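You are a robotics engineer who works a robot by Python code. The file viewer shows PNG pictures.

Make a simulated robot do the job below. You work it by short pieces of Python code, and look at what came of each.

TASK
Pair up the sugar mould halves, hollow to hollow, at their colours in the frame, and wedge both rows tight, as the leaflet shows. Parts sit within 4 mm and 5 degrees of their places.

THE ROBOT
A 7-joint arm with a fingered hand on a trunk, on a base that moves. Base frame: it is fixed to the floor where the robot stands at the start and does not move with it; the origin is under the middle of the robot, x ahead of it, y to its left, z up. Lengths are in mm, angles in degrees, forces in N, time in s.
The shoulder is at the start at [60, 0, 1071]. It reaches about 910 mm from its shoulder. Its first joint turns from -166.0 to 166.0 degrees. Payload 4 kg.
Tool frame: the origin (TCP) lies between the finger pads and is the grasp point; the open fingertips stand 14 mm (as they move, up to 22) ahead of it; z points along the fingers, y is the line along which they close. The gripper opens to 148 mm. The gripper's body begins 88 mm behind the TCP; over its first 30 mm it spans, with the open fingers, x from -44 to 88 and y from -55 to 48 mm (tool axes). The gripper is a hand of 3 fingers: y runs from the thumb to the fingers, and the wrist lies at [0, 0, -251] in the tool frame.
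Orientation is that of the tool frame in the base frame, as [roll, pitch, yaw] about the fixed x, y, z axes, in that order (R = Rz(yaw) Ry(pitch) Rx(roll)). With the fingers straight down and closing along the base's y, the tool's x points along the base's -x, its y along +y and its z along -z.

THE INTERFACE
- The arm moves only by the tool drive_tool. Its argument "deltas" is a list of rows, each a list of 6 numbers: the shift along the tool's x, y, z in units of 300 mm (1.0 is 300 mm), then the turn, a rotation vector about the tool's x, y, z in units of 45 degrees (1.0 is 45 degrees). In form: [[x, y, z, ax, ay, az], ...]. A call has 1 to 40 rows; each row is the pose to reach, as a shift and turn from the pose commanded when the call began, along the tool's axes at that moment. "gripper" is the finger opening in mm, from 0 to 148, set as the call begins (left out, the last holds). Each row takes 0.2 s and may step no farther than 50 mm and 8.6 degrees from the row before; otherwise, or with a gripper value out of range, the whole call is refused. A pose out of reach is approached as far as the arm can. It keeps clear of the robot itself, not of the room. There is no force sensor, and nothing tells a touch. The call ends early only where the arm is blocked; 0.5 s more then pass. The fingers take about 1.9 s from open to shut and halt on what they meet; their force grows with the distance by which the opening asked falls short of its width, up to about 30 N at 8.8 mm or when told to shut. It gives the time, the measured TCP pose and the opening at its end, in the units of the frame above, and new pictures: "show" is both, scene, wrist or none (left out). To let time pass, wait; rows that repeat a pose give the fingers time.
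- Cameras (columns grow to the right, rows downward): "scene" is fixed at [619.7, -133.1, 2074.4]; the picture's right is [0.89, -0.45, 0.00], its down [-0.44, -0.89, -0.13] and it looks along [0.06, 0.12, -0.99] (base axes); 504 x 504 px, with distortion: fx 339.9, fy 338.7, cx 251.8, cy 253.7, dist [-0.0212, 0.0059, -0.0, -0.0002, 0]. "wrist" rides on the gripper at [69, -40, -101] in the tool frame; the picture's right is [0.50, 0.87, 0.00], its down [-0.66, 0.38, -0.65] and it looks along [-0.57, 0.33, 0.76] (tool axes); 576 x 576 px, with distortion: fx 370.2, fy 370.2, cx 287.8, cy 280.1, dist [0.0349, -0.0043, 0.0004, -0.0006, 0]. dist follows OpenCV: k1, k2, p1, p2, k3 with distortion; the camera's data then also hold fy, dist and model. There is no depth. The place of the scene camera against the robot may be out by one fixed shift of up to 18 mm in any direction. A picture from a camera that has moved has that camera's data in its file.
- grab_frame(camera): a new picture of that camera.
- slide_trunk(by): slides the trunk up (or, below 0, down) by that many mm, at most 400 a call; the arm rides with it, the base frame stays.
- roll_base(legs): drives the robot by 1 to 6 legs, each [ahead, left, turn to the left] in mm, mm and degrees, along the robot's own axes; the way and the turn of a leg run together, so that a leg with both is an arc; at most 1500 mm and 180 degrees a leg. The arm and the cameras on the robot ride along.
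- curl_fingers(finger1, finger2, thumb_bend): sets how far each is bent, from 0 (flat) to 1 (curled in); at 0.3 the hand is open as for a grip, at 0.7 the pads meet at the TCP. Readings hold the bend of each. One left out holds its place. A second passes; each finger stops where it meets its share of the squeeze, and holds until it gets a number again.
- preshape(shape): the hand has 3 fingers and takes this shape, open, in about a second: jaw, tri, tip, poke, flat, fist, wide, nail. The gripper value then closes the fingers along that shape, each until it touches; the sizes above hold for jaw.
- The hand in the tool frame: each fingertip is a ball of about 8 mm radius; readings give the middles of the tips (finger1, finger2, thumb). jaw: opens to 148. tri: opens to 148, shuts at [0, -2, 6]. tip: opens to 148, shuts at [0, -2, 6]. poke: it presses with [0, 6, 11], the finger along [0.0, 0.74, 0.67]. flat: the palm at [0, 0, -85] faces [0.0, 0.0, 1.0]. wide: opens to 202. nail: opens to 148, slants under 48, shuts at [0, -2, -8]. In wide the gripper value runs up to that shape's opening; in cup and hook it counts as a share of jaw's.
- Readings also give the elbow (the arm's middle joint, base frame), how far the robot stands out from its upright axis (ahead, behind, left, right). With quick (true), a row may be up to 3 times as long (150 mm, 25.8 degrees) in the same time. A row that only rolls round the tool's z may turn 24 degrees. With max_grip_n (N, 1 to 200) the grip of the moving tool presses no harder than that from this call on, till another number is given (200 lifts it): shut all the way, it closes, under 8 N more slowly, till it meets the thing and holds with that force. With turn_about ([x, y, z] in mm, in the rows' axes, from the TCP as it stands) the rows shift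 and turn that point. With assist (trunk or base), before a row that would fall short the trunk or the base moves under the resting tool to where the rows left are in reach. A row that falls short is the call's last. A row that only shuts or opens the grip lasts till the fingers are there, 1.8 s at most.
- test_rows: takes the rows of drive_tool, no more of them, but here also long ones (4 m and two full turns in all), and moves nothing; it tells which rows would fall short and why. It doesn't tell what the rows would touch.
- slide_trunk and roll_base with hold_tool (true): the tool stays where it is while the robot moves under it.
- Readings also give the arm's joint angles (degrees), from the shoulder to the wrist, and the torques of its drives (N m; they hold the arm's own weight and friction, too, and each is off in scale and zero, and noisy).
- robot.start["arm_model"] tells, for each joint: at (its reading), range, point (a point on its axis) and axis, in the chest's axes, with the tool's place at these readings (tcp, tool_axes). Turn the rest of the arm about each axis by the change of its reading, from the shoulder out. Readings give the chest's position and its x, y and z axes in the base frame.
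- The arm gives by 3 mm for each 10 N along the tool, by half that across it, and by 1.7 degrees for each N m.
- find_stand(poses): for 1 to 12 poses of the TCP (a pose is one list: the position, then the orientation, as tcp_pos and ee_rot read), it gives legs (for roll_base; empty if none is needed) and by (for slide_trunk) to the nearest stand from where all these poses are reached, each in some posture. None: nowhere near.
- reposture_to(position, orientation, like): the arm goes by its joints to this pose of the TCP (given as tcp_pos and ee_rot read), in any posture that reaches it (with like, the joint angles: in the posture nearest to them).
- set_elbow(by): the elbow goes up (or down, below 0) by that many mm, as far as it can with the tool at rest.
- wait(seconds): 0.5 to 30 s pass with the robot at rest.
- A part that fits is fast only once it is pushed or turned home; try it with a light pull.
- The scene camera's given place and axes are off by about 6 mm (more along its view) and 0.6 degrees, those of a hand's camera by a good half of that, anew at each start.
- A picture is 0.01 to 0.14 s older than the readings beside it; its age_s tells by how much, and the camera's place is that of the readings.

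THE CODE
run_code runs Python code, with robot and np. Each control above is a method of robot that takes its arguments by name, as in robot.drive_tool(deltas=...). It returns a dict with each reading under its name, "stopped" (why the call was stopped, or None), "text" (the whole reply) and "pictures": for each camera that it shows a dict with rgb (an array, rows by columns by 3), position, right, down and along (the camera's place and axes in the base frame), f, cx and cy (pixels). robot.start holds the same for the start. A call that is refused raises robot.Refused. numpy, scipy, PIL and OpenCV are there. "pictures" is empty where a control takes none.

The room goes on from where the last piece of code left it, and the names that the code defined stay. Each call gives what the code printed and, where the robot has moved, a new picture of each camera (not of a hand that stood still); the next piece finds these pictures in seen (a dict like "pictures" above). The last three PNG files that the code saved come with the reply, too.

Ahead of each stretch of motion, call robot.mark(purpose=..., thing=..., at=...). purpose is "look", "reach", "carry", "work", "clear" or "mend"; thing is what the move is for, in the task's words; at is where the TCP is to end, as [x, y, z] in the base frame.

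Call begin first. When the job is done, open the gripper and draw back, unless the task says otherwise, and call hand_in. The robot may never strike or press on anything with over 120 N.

Request:
begin()

```text
The code runs in /workdir/runs/start0.
time_s: 0.0
tcp_pos: [274.0, -205.7, 1085.4]
ee_rot: [179.9, -0.1, -180.0]
opening: 147.9
shape: jaw
bend: [0.3, 0.3, 0.3]
fingertips: [[70.9, 41.3, 5.9], [-70.6, 40.8, 6.4], [-0.3, -81.8, 5.0]]
joint angles: [33.7, -9.7, -8.8, 119.3, -1.6, 70.3, -131.8]
joint torques: [0.06, -5.72, 0.47, -6.49, -0.01, 0.09, -0.01]
elbow: [39.1, 6.7, 1408.9]
trunk travel left (down, up): [-506.0, 84.0]
robot x, y, heading: [2.1, -3.1, 0.6]
stands out: [358.0, 285.0, 325.0, 296.0]
chest position: [0.3, 1.0, 1073.1]
chest axes: [[1.0, 0.0, 0.0], [0.0, 1.0, 0.0], [0.0, 0.0, 1.0]]
at 0 s; pictures: scene, wrist
```

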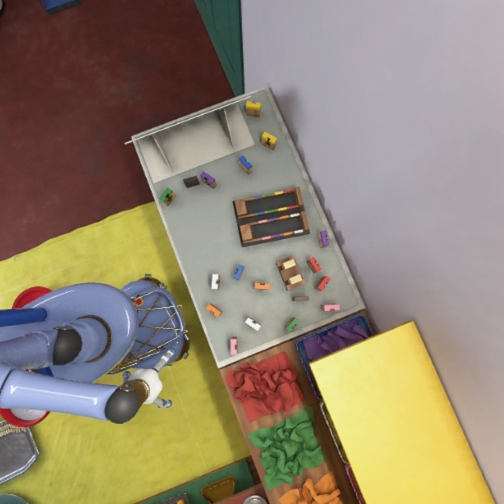

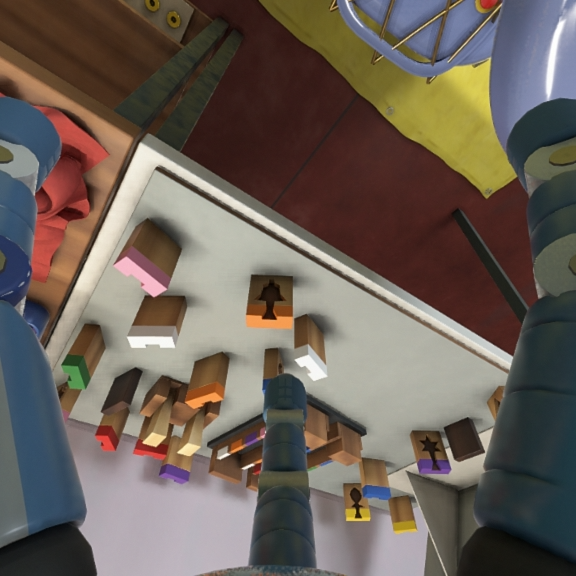

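```python
from PIL import Image
import cv2, os
print(os.getcwd())
s=robot.start
print({k:v for k,v in s.items() if k not in('pictures',)})
for c,p in s['pictures'].items():
    print(c,{k:v for k,v in p.items() if k!='rgb'})
im=s['pictures']['scene']['rgb']
Image.fromarray(im[70:380,110:390]).resize((280*4,310*4),Image.LANCZOS).save('a.png')
Image.fromarray(s['pictures']['wrist']['rgb']).resize((1152,1152),Image.LANCZOS).save('b.png')
```

```text
/workdir/runs/start0
{'stopped': None, 'text': 'time_s: 0.0\ntcp_pos: [274.0, -205.7, 1085.4]\nee_rot: [179.9, -0.1, -180.0]\nopening: 147.9\nshape: jaw\nbend: [0.3, 0.3, 0.3]\nfingertips: [[70.9, 41.3, 5.9], [-70.6, 40.8, 6.4], [-0.3, -81.8, 5.0]]\njoint angles: [33.7, -9.7, -8.8, 119.3, -1.6, 70.3, -131.8]\njoint torques: [0.06, -5.72, 0.47, -6.49, -0.01, 0.09, -0.01]\nelbow: [39.1, 6.7, 1408.9]\ntrunk travel left (down, up): [-506.0, 84.0]\nrobot x, y, heading: [2.1, -3.1, 0.6]\nstands out: [358.0, 285.0, 325.0, 296.0]\nchest position: [0.3, 1.0, 1073.1]\nchest axes: [[1.0, 0.0, 0.0], [0.0, 1.0, 0.0], [0.0, 0.0, 1.0]]', 'time_s': 0.0, 'tcp_pos': [274.0, -205.7, 1085.4], 'ee_rot': [179.9, -0.1, -180.0], 'opening': 147.9, 'shape': 'jaw', 'bend': [0.3, 0.3, 0.3], 'fingertips': [[70.9, 41.3, 5.9], [-70.6, 40.8, 6.4], [-0.3, -81.8, 5.0]], 'joint angles': [33.7, -9.7, -8.8, 119.3, -1.6, 70.3, -131.8], 'joint torques': [0.06, -5.72, 0.47, -6.49, -0.01, 0.09, -0.01], 'elbow': [39.1, 6.7, 1408.9], 'trunk travel left (down, up)': [-506.0, 84.0], 'robot x, y, heading': [2.1, -3.1, 0.6], 'stands out': [358.0, 285.0, 325.0, 296.0], 'chest position': [0.3, 1.0, 1073.1], 'chest axes': [[1.0, 0.0, 0.0], [0.0, 1.0, 0.0], [0.0, 0.0, 1.0]], 'arm_model': {'at': [33.67, -9.68, -8.8, 119.26, -1.58, 70.28, -131.79], 'range': [[-164.0, 164.0], [-84.0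, 118.0], [-147.0, 147.0], [2.0, 147.0], [-164.0, 164.0], [-115.0, 115.0], [-172.0, 172.0]], 'point': [[60.0, 0.0, -163.7], [60.0, 0.0, -1.8], [45.9, 9.4, 97.7], [39.4, 7.0, 336.1], [120.6, -67.0, 335.6], [274.9, -205.0, 261.5], [274.9, -205.0, 191.5]], 'axis': [[0.0, 0.0, -1.0], [0.5544, 0.8323, 0.0], [-0.1399, 0.0932, 0.9858], [0.6734, 0.7389, 0.0257], [0.7017, -0.6278, -0.337], [0.6667, 0.7453, -0.0002], [0.0002, -0.0005, -1.0]], 'slides': [False, False, False, False, False, False, False], 'tcp': [274.9, -205.1, 10.8], 'tool_axes': [[-1.0, 0.0003, -0.0002], [0.0003, 1.0, -0.0005], [0.0002, -0.0005, -1.0]]}}
scene {'position': array([ 619.7, -133.1, 2074.4]), 'right': array([ 0.8948, -0.4464,  0.    ]), 'down': array([-0.4425, -0.8869, -0.1323]), 'along': array([ 0.0591,  0.1184, -0.9912]), 'f': 339.9, 'cx': 251.8, 'cy': 253.7, 'fy': 338.7, 'dist': array([-0.0212,  0.0059, -0.    , -0.0002,  0.    ]), 'model': 'radial', 'age_s': 0.038}
wrist {'position': array([ 207.1, -242.9, 1187. ]), 'right': array([-4.984e-01,  8.669e-01,  3.000e-04]), 'down': array([0.6567, 0.3774, 0.6529]), 'along': array([ 0.5659,  0.3256, -0.7575]), 'f': 370.2, 'cx': 287.8, 'cy': 280.1, 'fy': 370.2, 'dist': array([ 0.0349, -0.0043,  0.0004, -0.0006,  0.    ]), 'model': 'radial', 'age_s': 0.047}
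at 0 s; pictures: a.png, b.png
```

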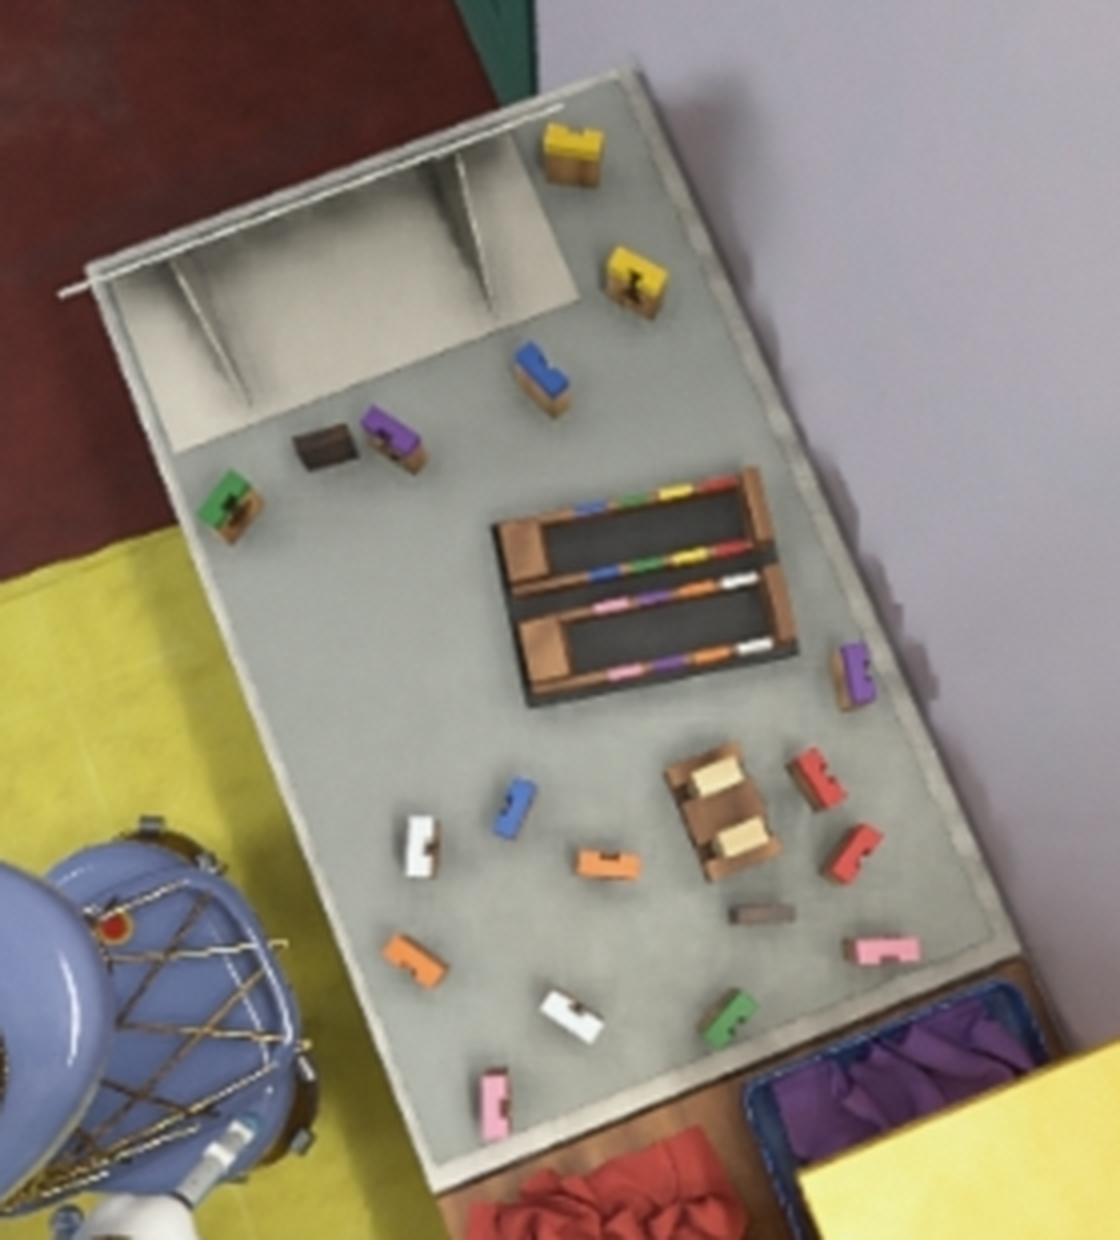

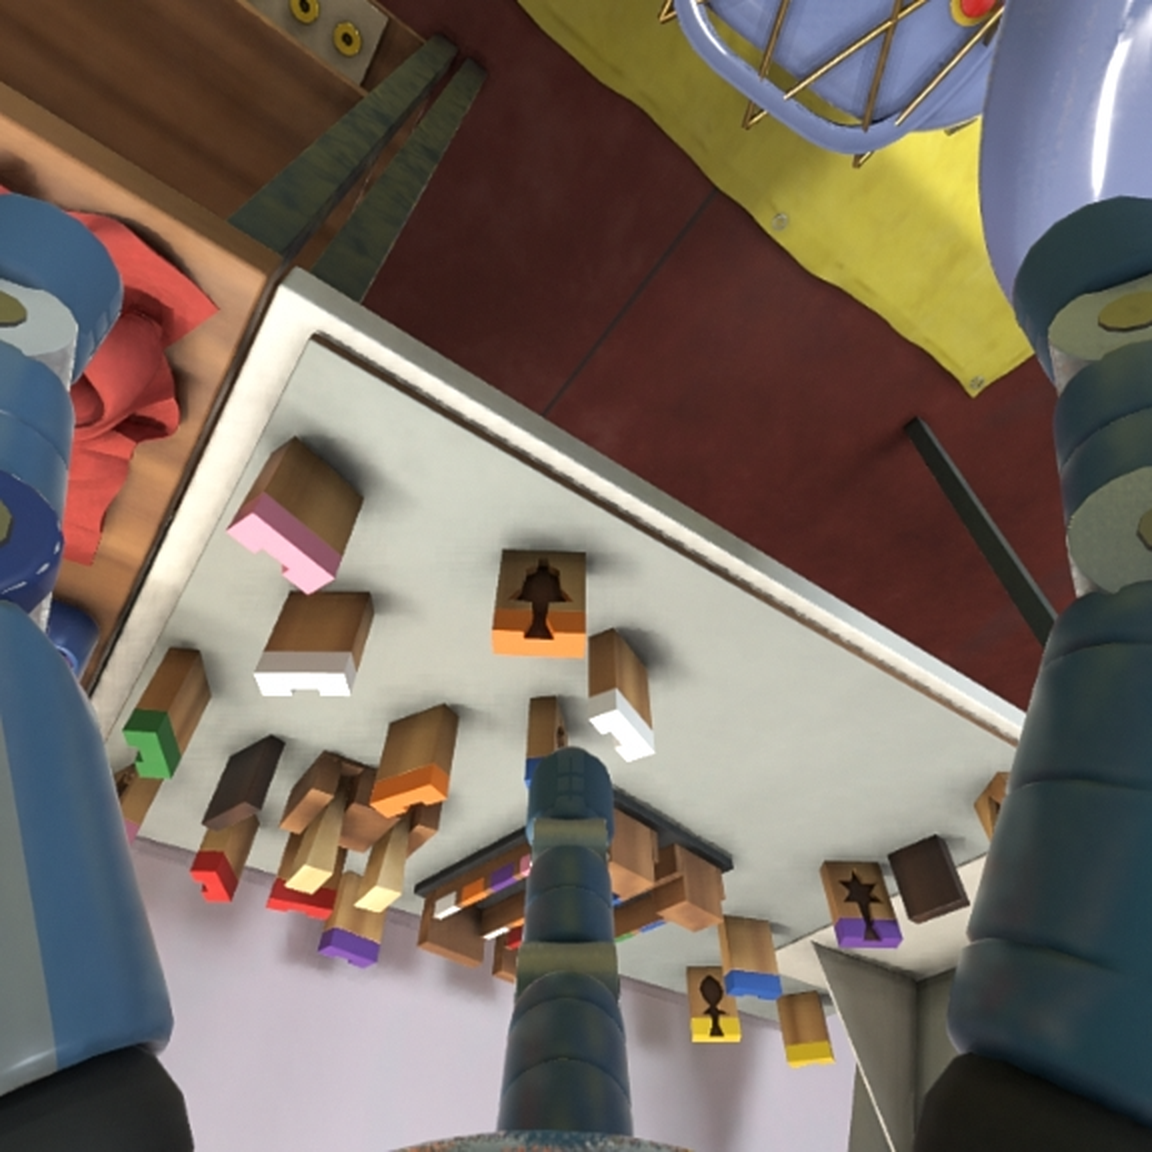

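```python
from scipy.spatial.transform import Rotation as Rot
np.set_printoptions(precision=1,suppress=True,linewidth=150)
def K(p): return np.array([[p['f'],0,p['cx']],[0,p.get('fy',p['f']),p['cy']],[0,0,1]])
def RC(p): return np.array([p['right'],p['down'],p['along']])
def ray(p,uv):
    u=cv2.undistortPoints(np.array(uv,float).reshape(-1,1,2),K(p),np.array(p['dist'],float)).reshape(-1,2)
    d=np.c_[u,np.ones(len(u))]@RC(p)
    return d/np.linalg.norm(d,axis=1)[:,None]
def onz(p,uv,z):
    d=ray(p,uv); o=np.array(p['position'])
    r=o+d*((z-o[2])/d[:,2])[:,None]
    return r[0] if np.ndim(uv)==1 else r
def proj(p,X):
    X=np.array(X,float); Y=(X.reshape(-1,3)-p['position'])@RC(p).T
    u,_=cv2.projectPoints(Y,np.zeros(3),np.zeros(3),K(p),np.array(p['dist'],float))
    u=u.reshape(-1,2)
    return u[0] if X.ndim==1 else u
def tri(obs):
    A=np.zeros((3,3));b=np.zeros(3)
    for p,uv in obs:
        d=ray(p,uv)[0];M=np.eye(3)-np.outer(d,d);A+=M;b+=M@p['position']
    X=np.linalg.solve(A,b)
    return X,[np.round(proj(p,X)-uv,1) for p,uv in obs]
S0=s['pictures']['scene'];W0=s['pictures']['wrist']
def sc(x,y): return np.array([110+(x+.5)/4-.5,70+(y+.5)/4-.5])
def wr(x,y): return np.array([(x+.5)/2-.5,(y+.5)/2-.5])
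print('pink',tri([(S0,sc(494,1105)),(W0,wr(283,550))]))
print('white',tri([(S0,sc(572,1016)),(W0,wr(304,683))]))
print('orange',tri([(S0,sc(415,961)),(W0,wr(539,643))]))
print('white2',tri([(S0,sc(420,847)),(W0,wr(622,733))]))
print('yellow',tri([(S0,sc(574,135)),(W0,wr(810,1062))]))
print('purple',tri([(S0,sc(392,430)),(W0,wr(869,942))]))
print('corner',tri([(S0,sc(438,1192)),(W0,wr(290,270))]))
print('inner corner',tri([(S0,sc(445,1160)),(W0,wr(315,338))]))
g=robot.grab_frame(camera='scene')
Image.fromarray(g['pictures']['scene']['rgb']).resize((1512,1512),Image.LANCZOS).save('a.png')
Image.fromarray(W0['rgb'][380:576,330:576]).resize((246*5,196*5),Image.LANCZOS).save('b.png')
```

```text
pink (array([ 492.7, -248.7,  895.5]), [array([0.3, 0.6]), array([2.3, 0.6])])
white (array([ 585.1, -210.4,  899.5]), [array([0.2, 0.3]), array([1.1, 0.2])])
orange (array([ 485.5, -107.5,  899.9]), [array([-0.1, -0.1]), array([-0.4, -0.1])])
white2 (array([531.9, -22.2, 900.7]), [array([0., 0.]), array([ 0.1, -0. ])])
yellow (array([949. , 504.9, 904. ]), [array([1.3, 0.7]), array([2.4, 0.5])])
purple (array([672.7, 324.6, 905.5]), [array([0.4, 0.1]), array([0.8, 0.1])])
corner (array([ 401.8, -302.7,  794.1]), [array([-0.1, -0.2]), array([-0.5, -0.3])])
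inner corner (array([ 422.4, -278.7,  810.1]), [array([ 0., -0.]), array([ 0., -0.])])
at 0 s; pictures: a.png, b.png
```

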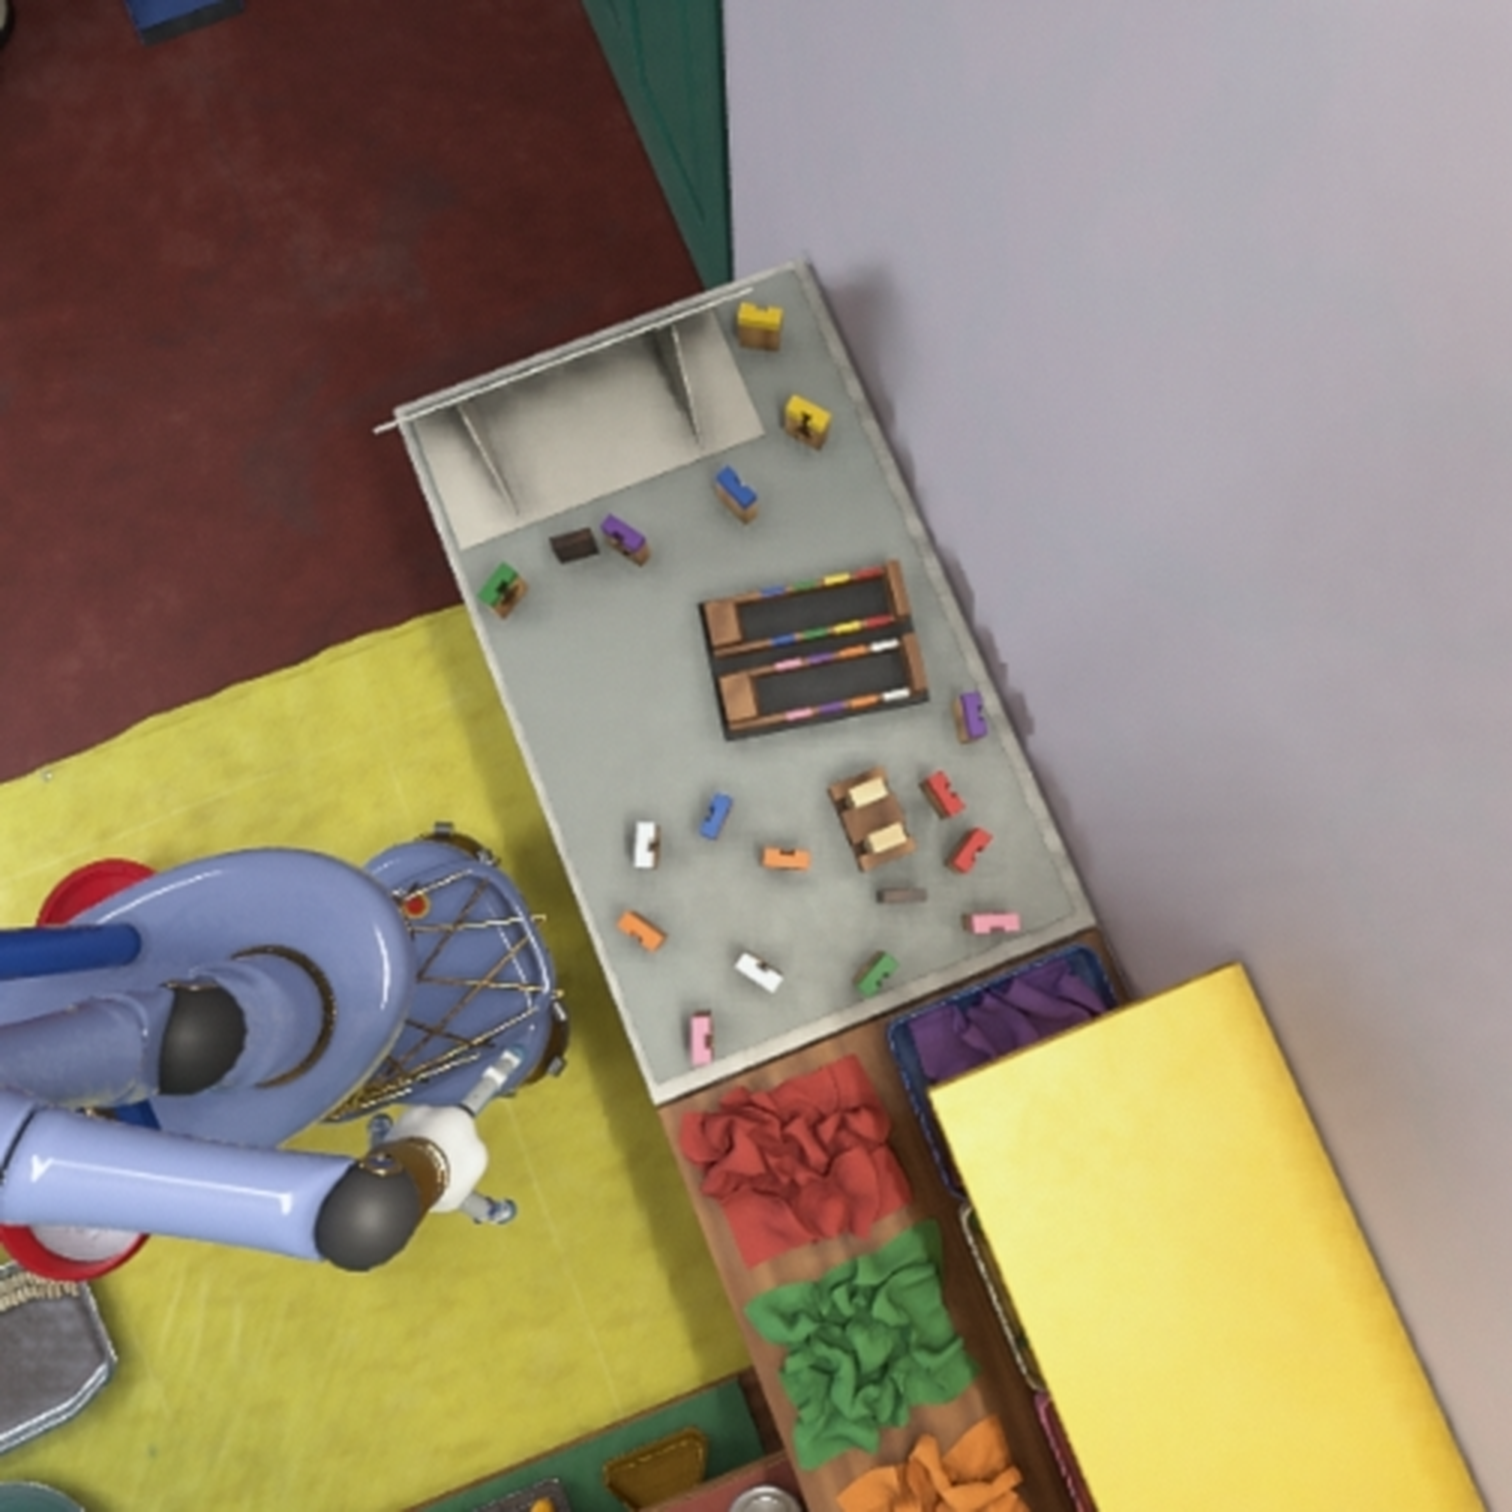

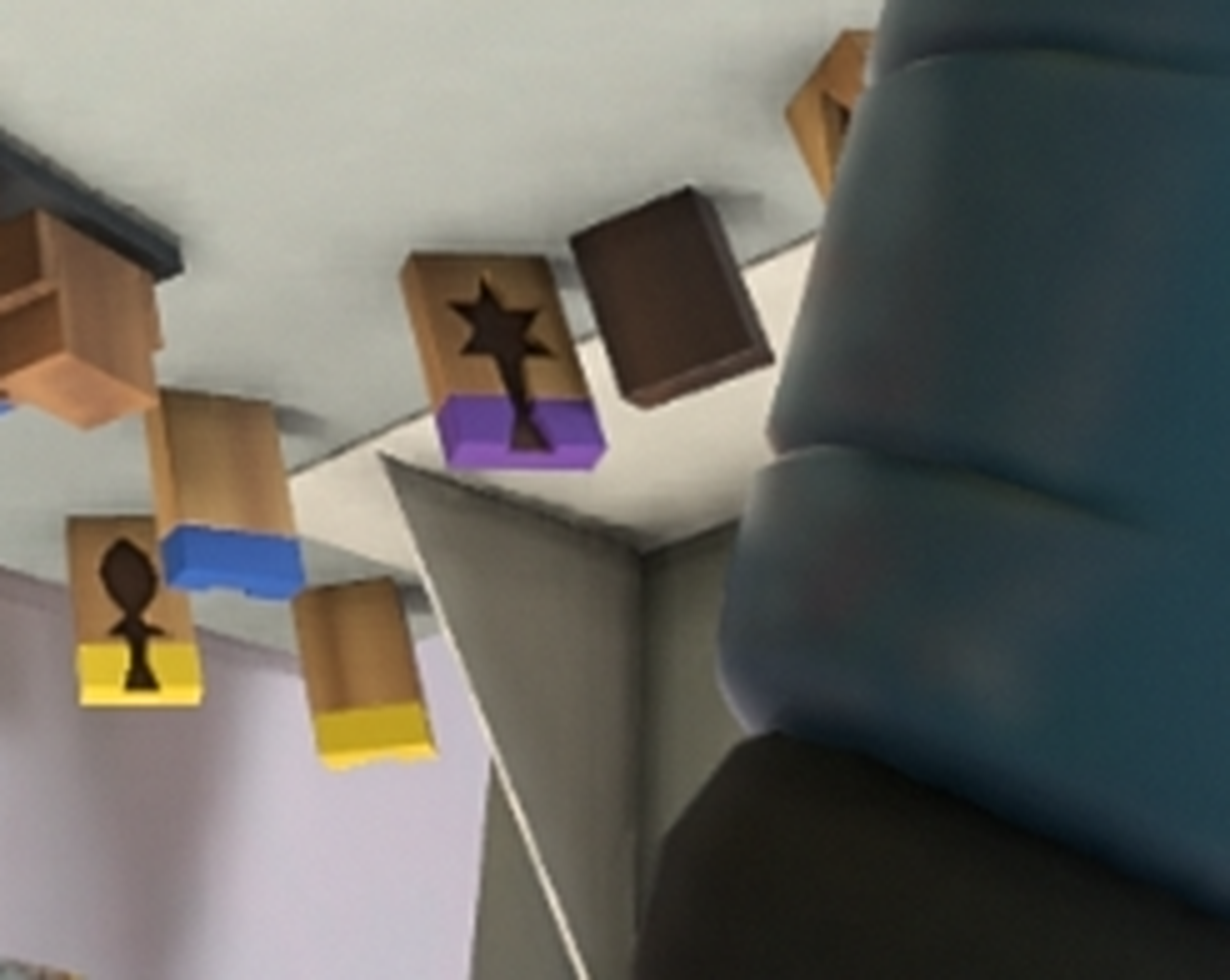

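```python
def s3(x,y): return np.array([(x+.5)/3-.5,(y+.5)/3-.5])
for n,uv in dict(NL=(396,411),FL=(803,260),FR=(1097,925),NR=(660,1103)).items(): print(n,onz(S0,s3(*uv),812))
for n,uv in dict(b1=(461,549),b2=(765,433),b3=(715,312),b4=(408,425)).items(): print(n,onz(S0,s3(*uv),812))
for z in(950,1000,1050,1100):
    print(z,onz(S0,s3(375,431),z),onz(S0,s3(752,289),z))
for n,uv in dict(f1=(699,604),f2=(726,740),f3=(929,701)).items(): print(n,onz(S0,s3(*uv),815))
tops=dict(y1=(574,135),y2=(637,268),b1=(541,368),v1=(392,430),g1=(225,498),v2=(858,673),r1=(820,778),r2=(855,853),p1=(887,950),g2=(730,1018),w1=(572,1016),p2=(494,1105),o1=(415,961),w2=(420,847),b2=(515,808),o2=(608,864))
for n,uv in tops.items(): print(n,onz(S0,sc(*uv),900))
print('floor obj', onz(S0,s3(440,828),50),onz(S0,s3(565,1030),50),onz(S0,s3(545,915),250))
print('door/wall', onz(S0,s3(580,0),0),onz(S0,s3(700,280),0))
print('blue', onz(S0,s3(190,35),0))
print('yellow cab', [onz(S0,s3(930,1090),z) for z in (1300,1400,1500,1600,1700)],[onz(S0,s3(1242,962),z) for z in (1300,1400,1500,1600,1700)])
```

```text
NL [479.5 647.9 812. ]
FL [1056.2  601.2  812. ]
FR [ 978.5 -349.8  812. ]
NR [ 407.  -300.8  812. ]
b1 [478.6 436.3 812. ]
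b2 [899.7 402.7 812. ]
b3 [916.8 585.9 812. ]
b4 [485.8 622.8 812. ]
950 [462.8 550.8 950. ] [936.9 514.3 950. ]
1000 [ 469.8  520.4 1000. ] [ 922.8  485.5 1000. ]
1050 [ 476.8  490.  1050. ] [ 908.7  456.7 1050. ]
1100 [ 483.7  459.5 1100. ] [ 894.6  427.9 1100. ]
f1 [720.4 232.3 815. ]
f2 [673.3  59.3 815. ]
f3 [923.7  -9.9 815. ]
y1 [947.  511.7 900. ]
y2 [939.6 367.9 900. ]
b1 [818.1 320.6 900. ]
v1 [672.  327.8 900. ]
g1 [511.1 337.4 900. ]
v2 [942.1 -55.9 900. ]
r1 [ 868.7 -123.1  900. ]
r2 [ 865.2 -194.2  900. ]
p1 [ 850.7 -279.8  900. ]
g2 [ 704.2 -270.6  900. ]
w1 [ 584.9 -209.1  900. ]
p2 [ 493.1 -246.   900. ]
o1 [ 485.7 -108.   900. ]
w2 [531.8 -22.1 900. ]
b2 [620.1 -28.3 900. ]
o2 [ 670.3 -107.5  900. ]
floor obj [117.9 270.9  50. ] [ 173.6 -196.2   50. ] [270.9   6.6 250. ]
door/wall [1174.3 1889.6    0. ] [1112.1 1131.7    0. ]
blue [ 333.3 2214.1    0. ]
yellow cab [array([ 671.1, -316.5, 1300. ]), array([ 664.5, -292.8, 1400. ]), array([ 657.9, -269.1, 1500. ]), array([ 651.2, -245.4, 1600. ]), array([ 644.6, -221.8, 1700. ])] [array([ 924.2, -339.2, 1300. ]), array([ 884.9, -312.6, 1400. ]), array([ 845.6, -286. , 1500. ]), array([ 806.3, -259.4, 1600. ]), array([ 766.9, -232.8, 1700. ])]
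at 0 s; pictures: none, as the robot has not moved
```

```python
for z in (700,800,900,950):
    print(z,[onz(S0,s3(*uv),z)[:2] for uv in [(414,990),(390,900),(280,850),(380,1070),(270,1142)]])
for z in (150,250,350,450):
    print('basket',z,[onz(S0,s3(*uv),z)[:2] for uv in [(545,915),(560,992),(470,865),(520,1075)]])
# basket tri
Image.fromarray(S0['rgb'][260:440,0:210]).resize((210*6,180*6),Image.LANCZOS).save('a.png')
Image.fromarray(W0['rgb'][0:230,300:576]).resize((276*5,230*5),Image.LANCZOS).save('b.png')
print(robot.find_stand(poses=[[947,512,890,180,0,180]]))
print(robot.find_stand(poses=[[947,0,890,180,0,180],[947,300,890,180,0,180]])['text'])
```

```text
700 [array([159.5, -39.9]), array([179.1,  82.8]), array([ 72.6, 210.7]), array([  77. , -114.5]), array([ -89.5, -134.6])]
800 [array([193. , -46.7]), array([211.1,  67.1]), array([112.4, 185.6]), array([ 116.5, -115.9]), array([ -37.9, -134.5])]
900 [array([226.5, -53.5]), array([243.2,  51.4]), array([152.2, 160.6]), array([ 156. , -117.2]), array([  13.7, -134.4])]
950 [array([243.2, -56.9]), array([259.2,  43.5]), array([172.1, 148.1]), array([ 175.7, -117.9]), array([  39.5, -134.3])]
basket 150 [array([251.8,  14.3]), array([ 216.8, -126.5]), array([164.7, 161.9]), array([  87.2, -229.6])]
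basket 250 [array([270.9,   6.6]), array([ 237.7, -126.8]), array([188.3, 146.6]), array([ 114.8, -224.6])]
basket 350 [array([290. ,  -1.1]), array([ 258.6, -127.2]), array([212. , 131.3]), array([ 142.5, -219.5])]
basket 450 [array([309.2,  -8.7]), array([ 279.6, -127.5]), array([235.6, 115.9]), array([ 170.2, -214.5])]
{'stopped': None, 'text': 'legs: [[450.0, 300.0, 0.0]]\nby: -200.0', 'legs': [[450.0, 300.0, 0.0]], 'by': -200.0, 'pictures': {}}
legs: [[450.0, 150.0, 0.0]]
by: -200.0
at 0 s; pictures: scene, wrist, a.png, b.png
```

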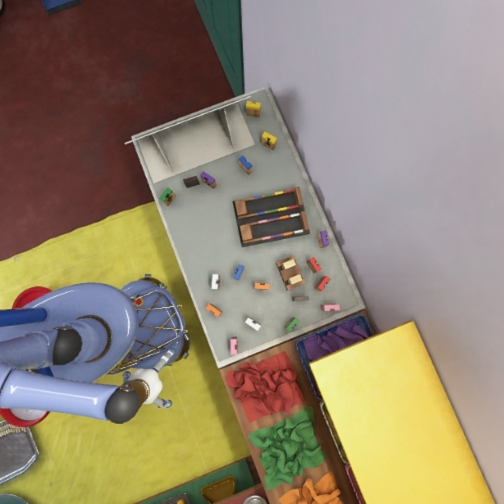

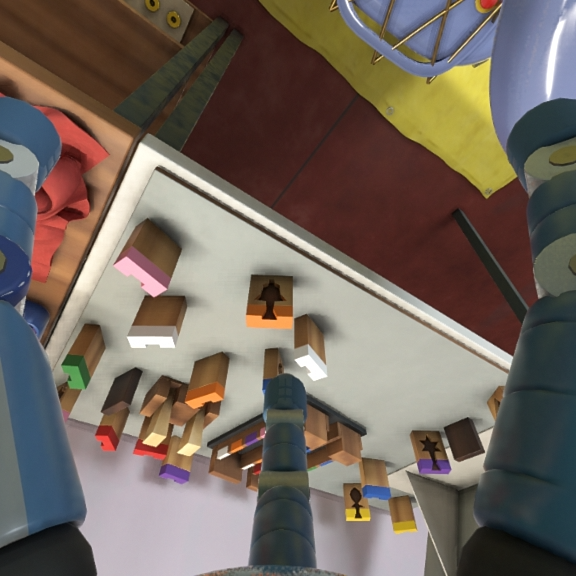

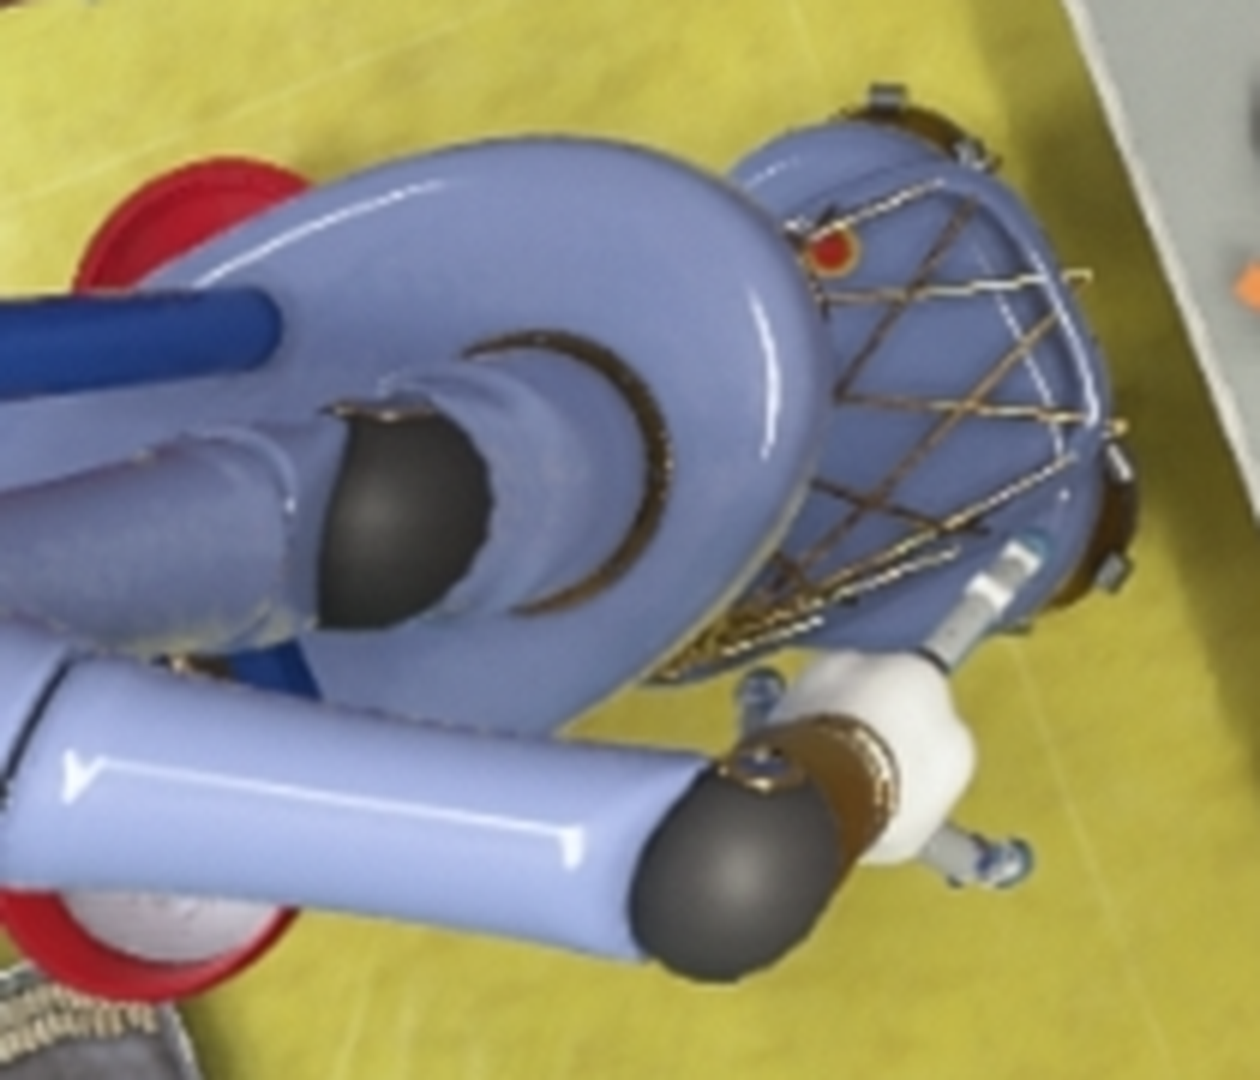

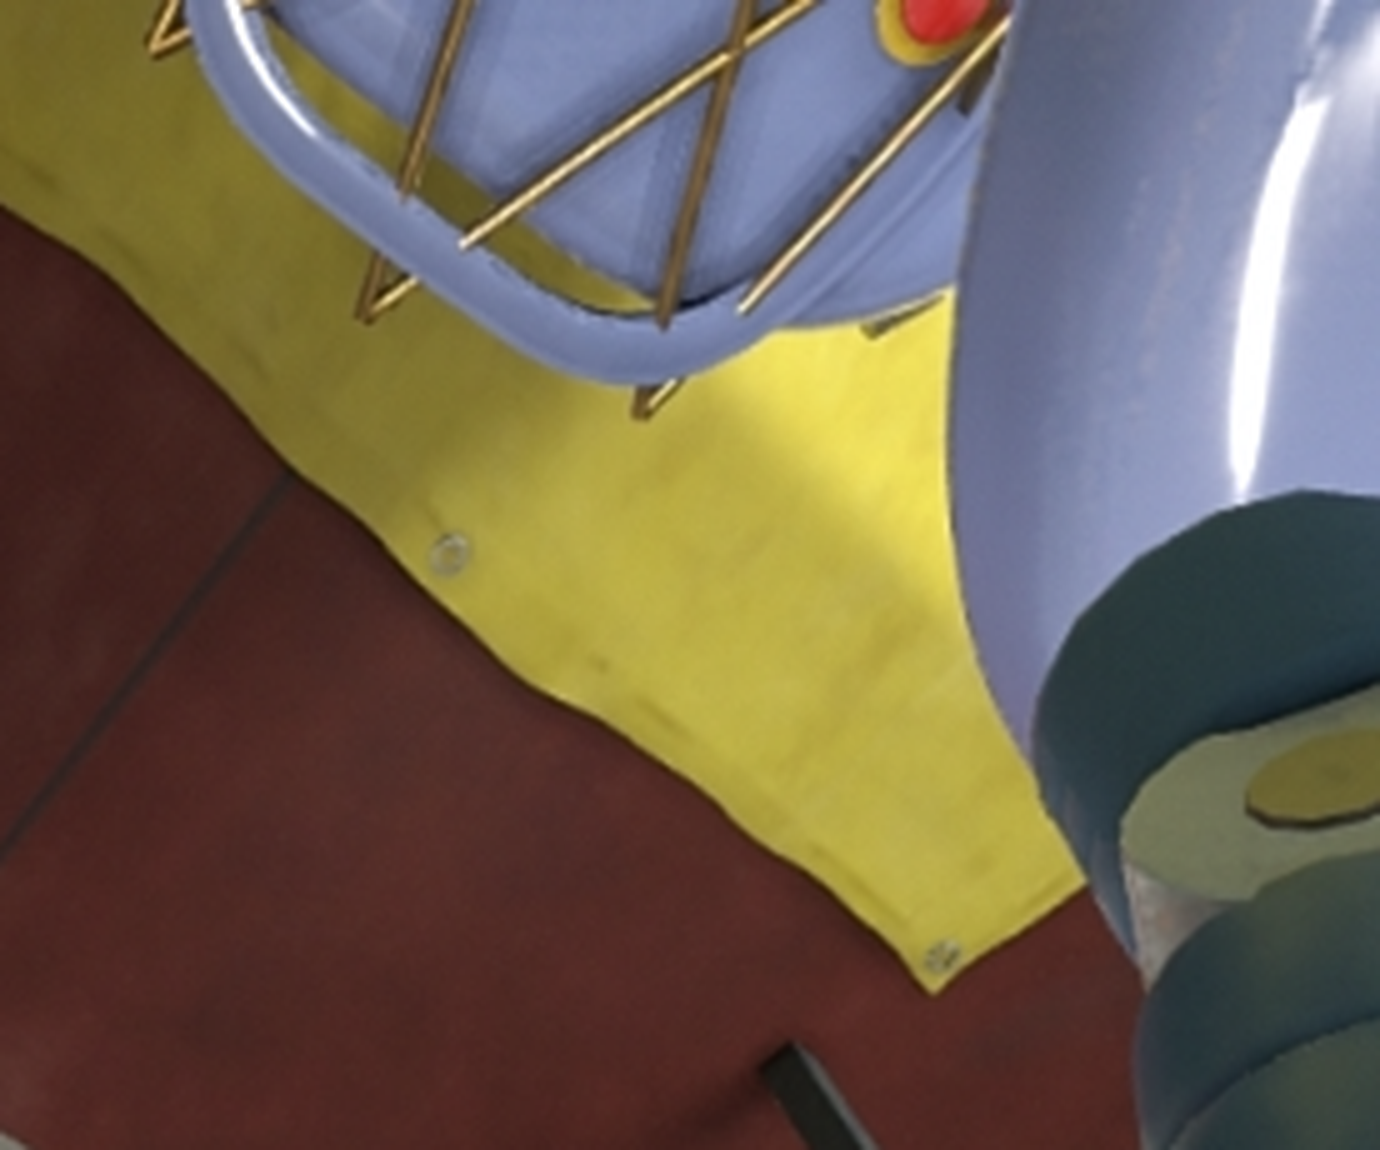

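```python
import pickle, json
def Rm(rpy): return Rot.from_euler('xyz',rpy,degrees=True).as_matrix()
def rpy(R): return Rot.from_matrix(R).as_euler('xyz',degrees=True)
def Rz(a): return Rot.from_euler('z',a,degrees=True).as_matrix()
def dirv(a): return np.array([np.cos(np.radians(a)),np.sin(np.radians(a)),0.])
def hand(yaw,tilt=0,toward=0):
    # fingers down, tool x at azimuth yaw, then fingers lean out by tilt toward azimuth 'toward'
    return Rot.from_rotvec(-np.radians(tilt)*dirv(toward+90)).as_matrix()@Rm([180,0,yaw])
AM=s['arm_model']
def fk(q):
    R=np.eye(3);t=np.zeros(3);pts=[]
    for i in range(7):
        a=np.array(AM['axis'][i]);a/=np.linalg.norm(a);p=np.array(AM['point'][i])
        pts.append(R@p+t)
        Ri=Rot.from_rotvec(a*np.radians(q[i]-AM['at'][i])).as_matrix()
        t=R@(p-Ri@p)+t;R=R@Ri
    return R@np.array(AM['tcp'])+t,R@np.array(AM['tool_axes']).T,np.array(pts)
CAMT=np.array([69,-40,-101.])
R0=Rm(s['ee_rot']);P0=np.array(s['tcp_pos'])
CAMT=R0.T@(W0['position']-P0);CAMR=RC(W0)@R0
print(CAMT,np.round(CAMR,4).tolist())
def camat(P,R):
    c=dict(W0);c['position']=P+R@CAMT;M=CAMR@R.T;c['right'],c['down'],c['along']=M;return c
board=np.array([[485.8,622.8,812],[916.8,585.9,812],[908.7,456.7,1050],[476.8,490,1050]])
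Rl=hand(55,18,265)
for Pl in ([670,760,1110],[680,740,1100]):
    Pl=np.array(Pl,float);c=camat(Pl,Rl);print(c['position'],proj(c,board),'wrist',Pl-251*Rl[:,2],np.linalg.norm(Pl-251*Rl[:,2]-[200,470,1151]))
print('leg',onz(W0,wr(912,422),0),'legs r',onz(W0,wr(440,45),0),onz(W0,wr(470,65),0))
print('red',[onz(S0,s3(105,900),z) for z in (200,500,800)])
```

```text
[  67.1  -37.  -101.5] [[0.4984, 0.8669, 0.0021], [-0.6556, 0.3785, -0.6534], [-0.5672, 0.3243, 0.7571]]
[ 680.6  863.7 1182.9] [[131.5 112.8]
 [527.1 110.7]
 [536.9 361.5]
 [130.9 362. ]] wrist [ 676.8  837.3 1348.7] 633.4645529553861
[ 690.6  843.7 1172.9] [[111.2 102. ]
 [529.1 100. ]
 [539.5 364.8]
 [110.3 365.5]] wrist [ 686.8  817.3 1338.7] 626.711666766934
leg [503.1 629.5   0. ] legs r [ 409.6 -331.3    0. ] [ 409.6 -288.5    0. ]
red [array([-452.7,  395.2,  200. ]), array([-281.1,  310.6,  500. ]), array([-109.4,  226.1,  800. ])]
at 0 s; pictures: none, as the robot has not moved
```

```python
LOG=[];PICS={}
def rec(r,name=None):
    LOG.append({k:v for k,v in r.items() if k not in('pictures','text')})
    if name:
        for c,p in r.get('pictures',{}).items():
            p=dict(p);p['tcp']=r.get('tcp_pos');p['rot']=r.get('ee_rot');PICS[name+'_'+c[0]]=p
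    return r
def brief(r):
    print({k:r.get(k) for k in('stopped','time_s','tcp_pos','ee_rot','opening','joint angles','chest position','robot x, y, heading')})
PICS['s_s']=S0;PICS['s_w']=W0
robot.mark(purpose='look',thing='leaflet',at=[680,745,1100])
r=rec(robot.slide_trunk(by=75));brief(r)
r=rec(robot.roll_base(legs=[[151,486,-4.5]]),'b1');print(r['text'])
g=robot.grab_frame(camera='wrist');print(g.keys());PICS['b1_w']=g['pictures']['wrist'];print({k:v for k,v in PICS['b1_w'].items() if k!='rgb'})
```

```text
{'stopped': None, 'time_s': 1.4, 'tcp_pos': [274.1, -205.0, 1160.5], 'ee_rot': [179.9, -0.1, -180.0], 'opening': 147.9, 'joint angles': [33.7, -9.8, -8.7, 118.9, -1.6, 70.8, -131.8], 'chest position': [0.2, -0.0, 1145.4], 'robot x, y, heading': [2.1, -3.1, 0.6]}
time_s: 4.8
tcp_pos: [427.7, 255.2, 1161.6]
ee_rot: [-179.8, 0.1, 174.7]
opening: 147.9
shape: jaw
bend: [0.3, 0.3, 0.3]
fingertips: [[70.9, 41.3, 5.9], [-70.6, 40.8, 6.4], [-0.3, -81.8, 5.0]]
joint angles: [33.7, -9.8, -8.7, 118.8, -1.6, 70.9, -131.8]
joint torques: [-0.07, -5.68, 0.58, -6.54, -0.08, 0.06, 0.03]
elbow: [210.4, 484.4, 1479.0]
trunk travel left (down, up): [-578.0, 12.0]
robot x, y, heading: [171.4, 485.9, -5.0]
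stands out: [358.0, 306.0, 326.0, 311.0]
chest position: [173.6, 482.6, 1143.9]
chest axes: [[0.996, -0.0898, -0.0001], [0.0898, 0.996, -0.0004], [0.0002, 0.0004, 1.0]]
dict_keys(['stopped', 'text', 'taken', 'pictures'])
{'position': array([ 356.8,  223.2, 1262.9]), 'right': array([-0.4,  0.9, -0. ]), 'down': array([0.7, 0.3, 0.7]), 'along': array([ 0.6,  0.3, -0.8]), 'f': 370.2, 'cx': 287.8, 'cy': 280.1, 'fy': 370.2, 'dist': array([ 0., -0.,  0., -0.,  0.]), 'model': 'radial', 'age_s': 0.023}
at 5 s; pictures: scene, wrist
```

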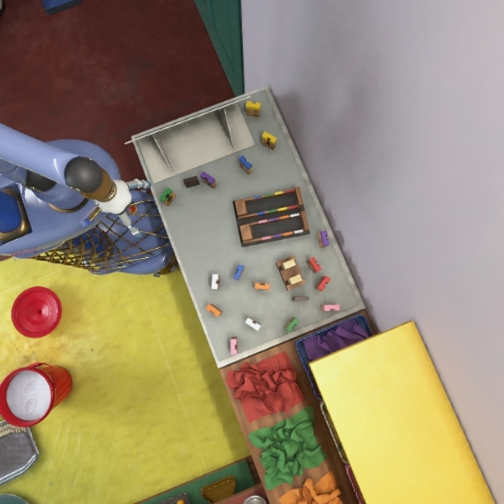

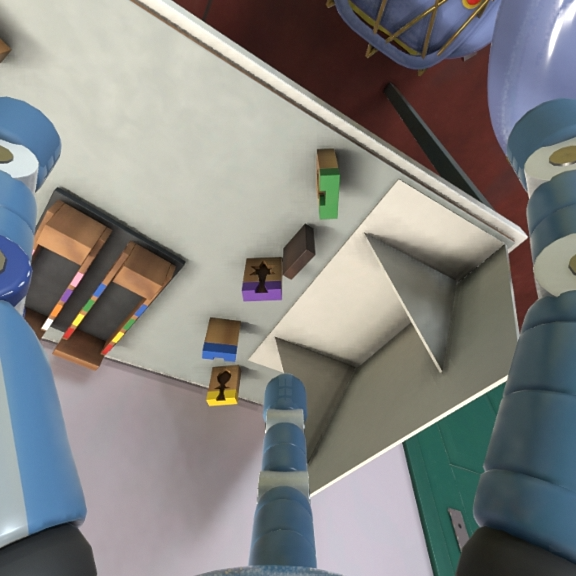

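```python
from scipy.spatial.transform import Slerp
from scipy.interpolate import PchipInterpolator
class St: pass
C=St()
def sync(r):
    C.P=np.array(r['tcp_pos'],float);C.R=Rm(r['ee_rot']);C.n=1
sync(r)
def plan(wps,vmax=46,wmax=8.0,acc=20,vend=None,blend=25):
    # wps: list of (P,R); rounded corners, eased speed; returns list of (P,R) rows
    pts=[(C.P,C.R)]+[(np.array(p,float),R) for p,R in wps]
    PP=[pts[0][0]];RV=[np.zeros(3)]
    Ps=[];Qs=[]
    for (p0,r0),(p1,r1) in zip(pts[:-1],pts[1:]):
        ang=np.degrees(Rot.from_matrix(r0.T@r1).magnitude())
        L=max(np.linalg.norm(p1-p0),ang*vmax/wmax);n=max(1,int(np.ceil(L)))
        t=np.arange(n)/n
        Ps.append(p0+(p1-p0)*t[:,None]);Qs.append(Slerp([0,1],Rot.from_matrix([r0,r1]))(t).as_quat())
    Ps=np.vstack(Ps+[pts[-1][0][None]]);Qs=np.vstack(Qs+[Rot.from_matrix(pts[-1][1]).as_quat()[None]])
    for i in range(1,len(Qs)):
        if Qs[i]@Qs[i-1]<0: Qs[i]*=-1
    N=len(Ps);P2=Ps.copy();Q2=Qs.copy()
    for i in range(N):
        w=min(blend,i,N-1-i);P2[i]=Ps[i-w:i+w+1].mean(0);Q2[i]=Qs[i-w:i+w+1].mean(0)
    RR=Rot.from_quat(Q2)
    ds=np.maximum(np.linalg.norm(np.diff(P2,axis=0),axis=1),np.degrees((RR[:-1].inv()*RR[1:]).magnitude())*vmax/wmax)
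    S=np.r_[0,np.cumsum(ds+1e-9)];L=S[-1]
    ve=acc if vend is None else vend
    n=1
    while True:
        k=np.arange(n);st=np.minimum(vmax,np.minimum(acc*(k+1),ve*(n-k))).astype(float)
        if st.sum()>=L: break
        n+=1
    sv=np.cumsum(st)*L/st.sum()
    out=[]
    for x in sv:
        out.append((np.array([np.interp(x,S,P2[:,j]) for j in range(3)]),Rot.from_quat([np.interp(x,S,Q2[:,j]) for j in range(4)]).as_matrix()))
    return out
def torows(path):
    return [list(map(float,np.r_[C.R.T@(p-C.P)/300,np.degrees(Rot.from_matrix(C.R.T@R).as_rotvec())/45])) for p,R in path]
def drive(path,name=None,show='both',**kw):
    r=robot.drive_tool(deltas=torows(path),show=show if name else 'none',**kw);rec(r,name)
    if r['stopped']:
        print('STOPPED',r['stopped']);sync(r)
    else:
        C.P,C.R=path[-1]
    e=np.array(r['tcp_pos'])-C.P;er=np.degrees(Rot.from_matrix(Rm(r['ee_rot'])@C.R.T).as_rotvec())
    LOG[-1]['cmd']=(C.P.copy(),C.R.copy())
    if name:
        for c in 'ws':
            if name+'_'+c in PICS: PICS[name+'_'+c]['cmd']=(C.P.copy(),C.R.copy())
    print('t',r['time_s'],'tcp',r['tcp_pos'],'err',e,np.round(er,2).tolist(),'open',r['opening'],'q',r['joint angles'],'chest',r['chest position'])
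    return r
def go(wps,name=None,vmax=46,acc=20,vend=None,blend=25,**kw):
    return drive(plan(wps,vmax=vmax,acc=acc,vend=vend,blend=blend),name,**kw)
def test(wps,**kw):
    print(robot.test_rows(deltas=torows(plan(wps,**kw)))['text'])
def show(name,fn='a.png',box=None,k=2):
    im=PICS[name]['rgb']
    if box: im=im[box[1]:box[3],box[0]:box[2]]
    Image.fromarray(im).resize((int(im.shape[1]*k),int(im.shape[0]*k)),Image.LANCZOS).save(fn)
w=[([600,500,1165],hand(112,8,265)),([672,755,1108],hand(55,18,265))]
test(w)
r=go(w,'leaf')
show('leaf_w')
```

```text
every row is in reach
fingertips at the last pose, as now bent (base frame): [[745.0, 786.0, 1089.0], [664.0, 675.0, 1127.0], [603.0, 798.0, 1089.0]]
t 8.6 tcp [672.5, 751.5, 1108.5] err [ 0.5 -3.5  0.5] [-0.1, -0.01, 0.08] open 147.9 q [-28.8, 42.6, 27.9, 62.0, -29.4, 94.2, 84.0] chest [172.9, 481.2, 1146.2]
at 9 s; pictures: scene, wrist, a.png
```

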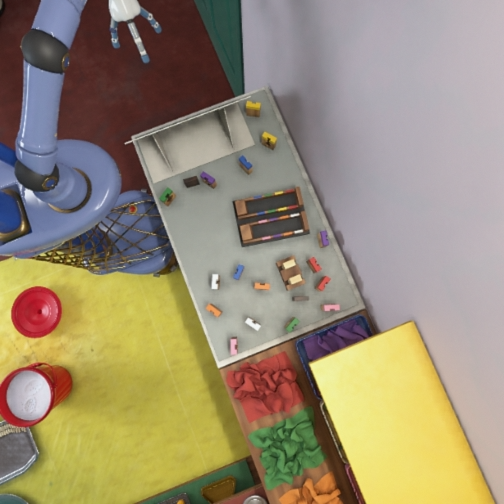

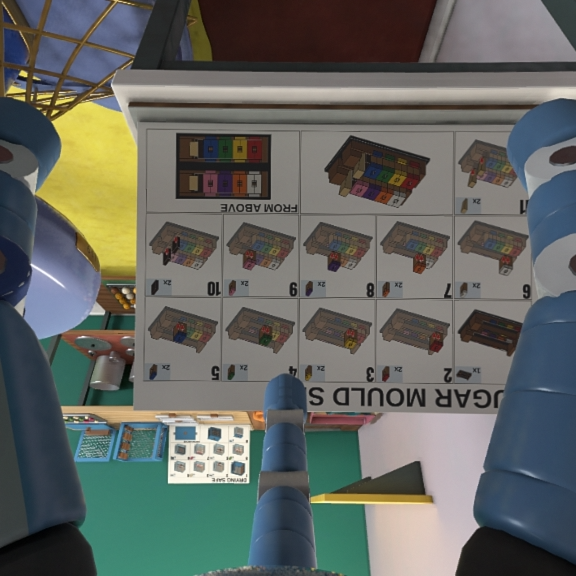

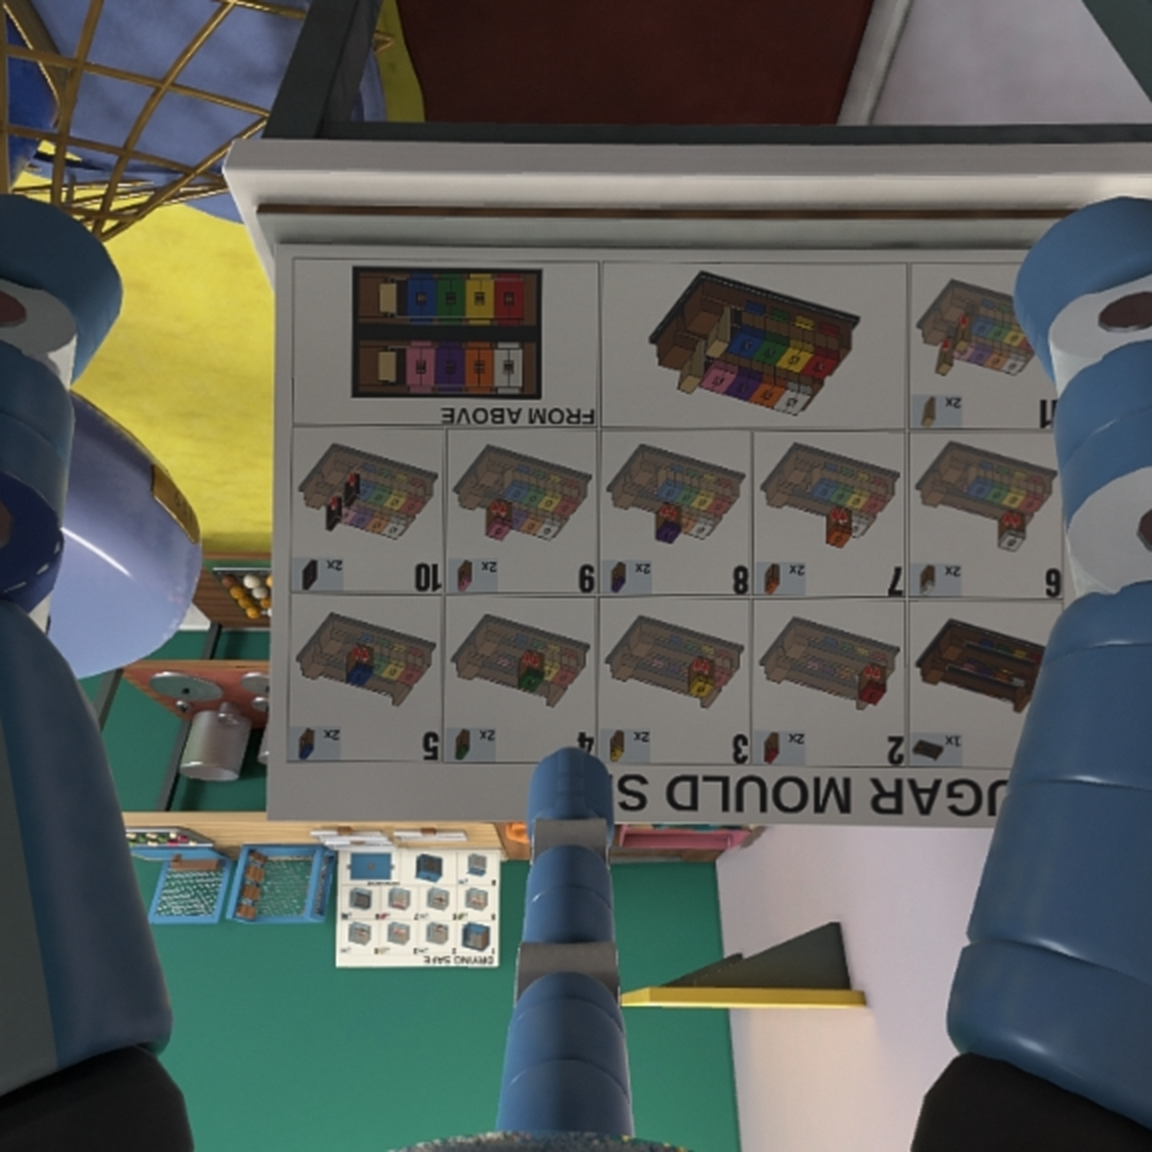

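```python
def stack(cam,n=8):
    ims=[robot.grab_frame(camera=cam)['pictures'][cam]['rgb'].astype(float) for i in range(n)]
    print(np.std(ims,0).mean())
    return np.mean(ims,0)
L=stack('wrist')
def enh(im,k,g=1.5):
    a=cv2.resize(im.astype(np.float32),None,fx=k,fy=k,interpolation=cv2.INTER_CUBIC)
    a=a+0.8*(a-cv2.GaussianBlur(a,(0,0),k*0.8))
    return Image.fromarray(np.clip(a*g,0,255).astype(np.uint8))
enh(L[120:415,130:540][::-1,::-1],3.6).save('a.png')
enh(L[125:215,140:530][::-1,::-1],4.5).save('b.png')
enh(L[128:208,168:280][::-1,::-1],11,2).save('c.png')
```

```text
5.533102301599464
at 9 s; pictures: a.png, b.png, c.png
```

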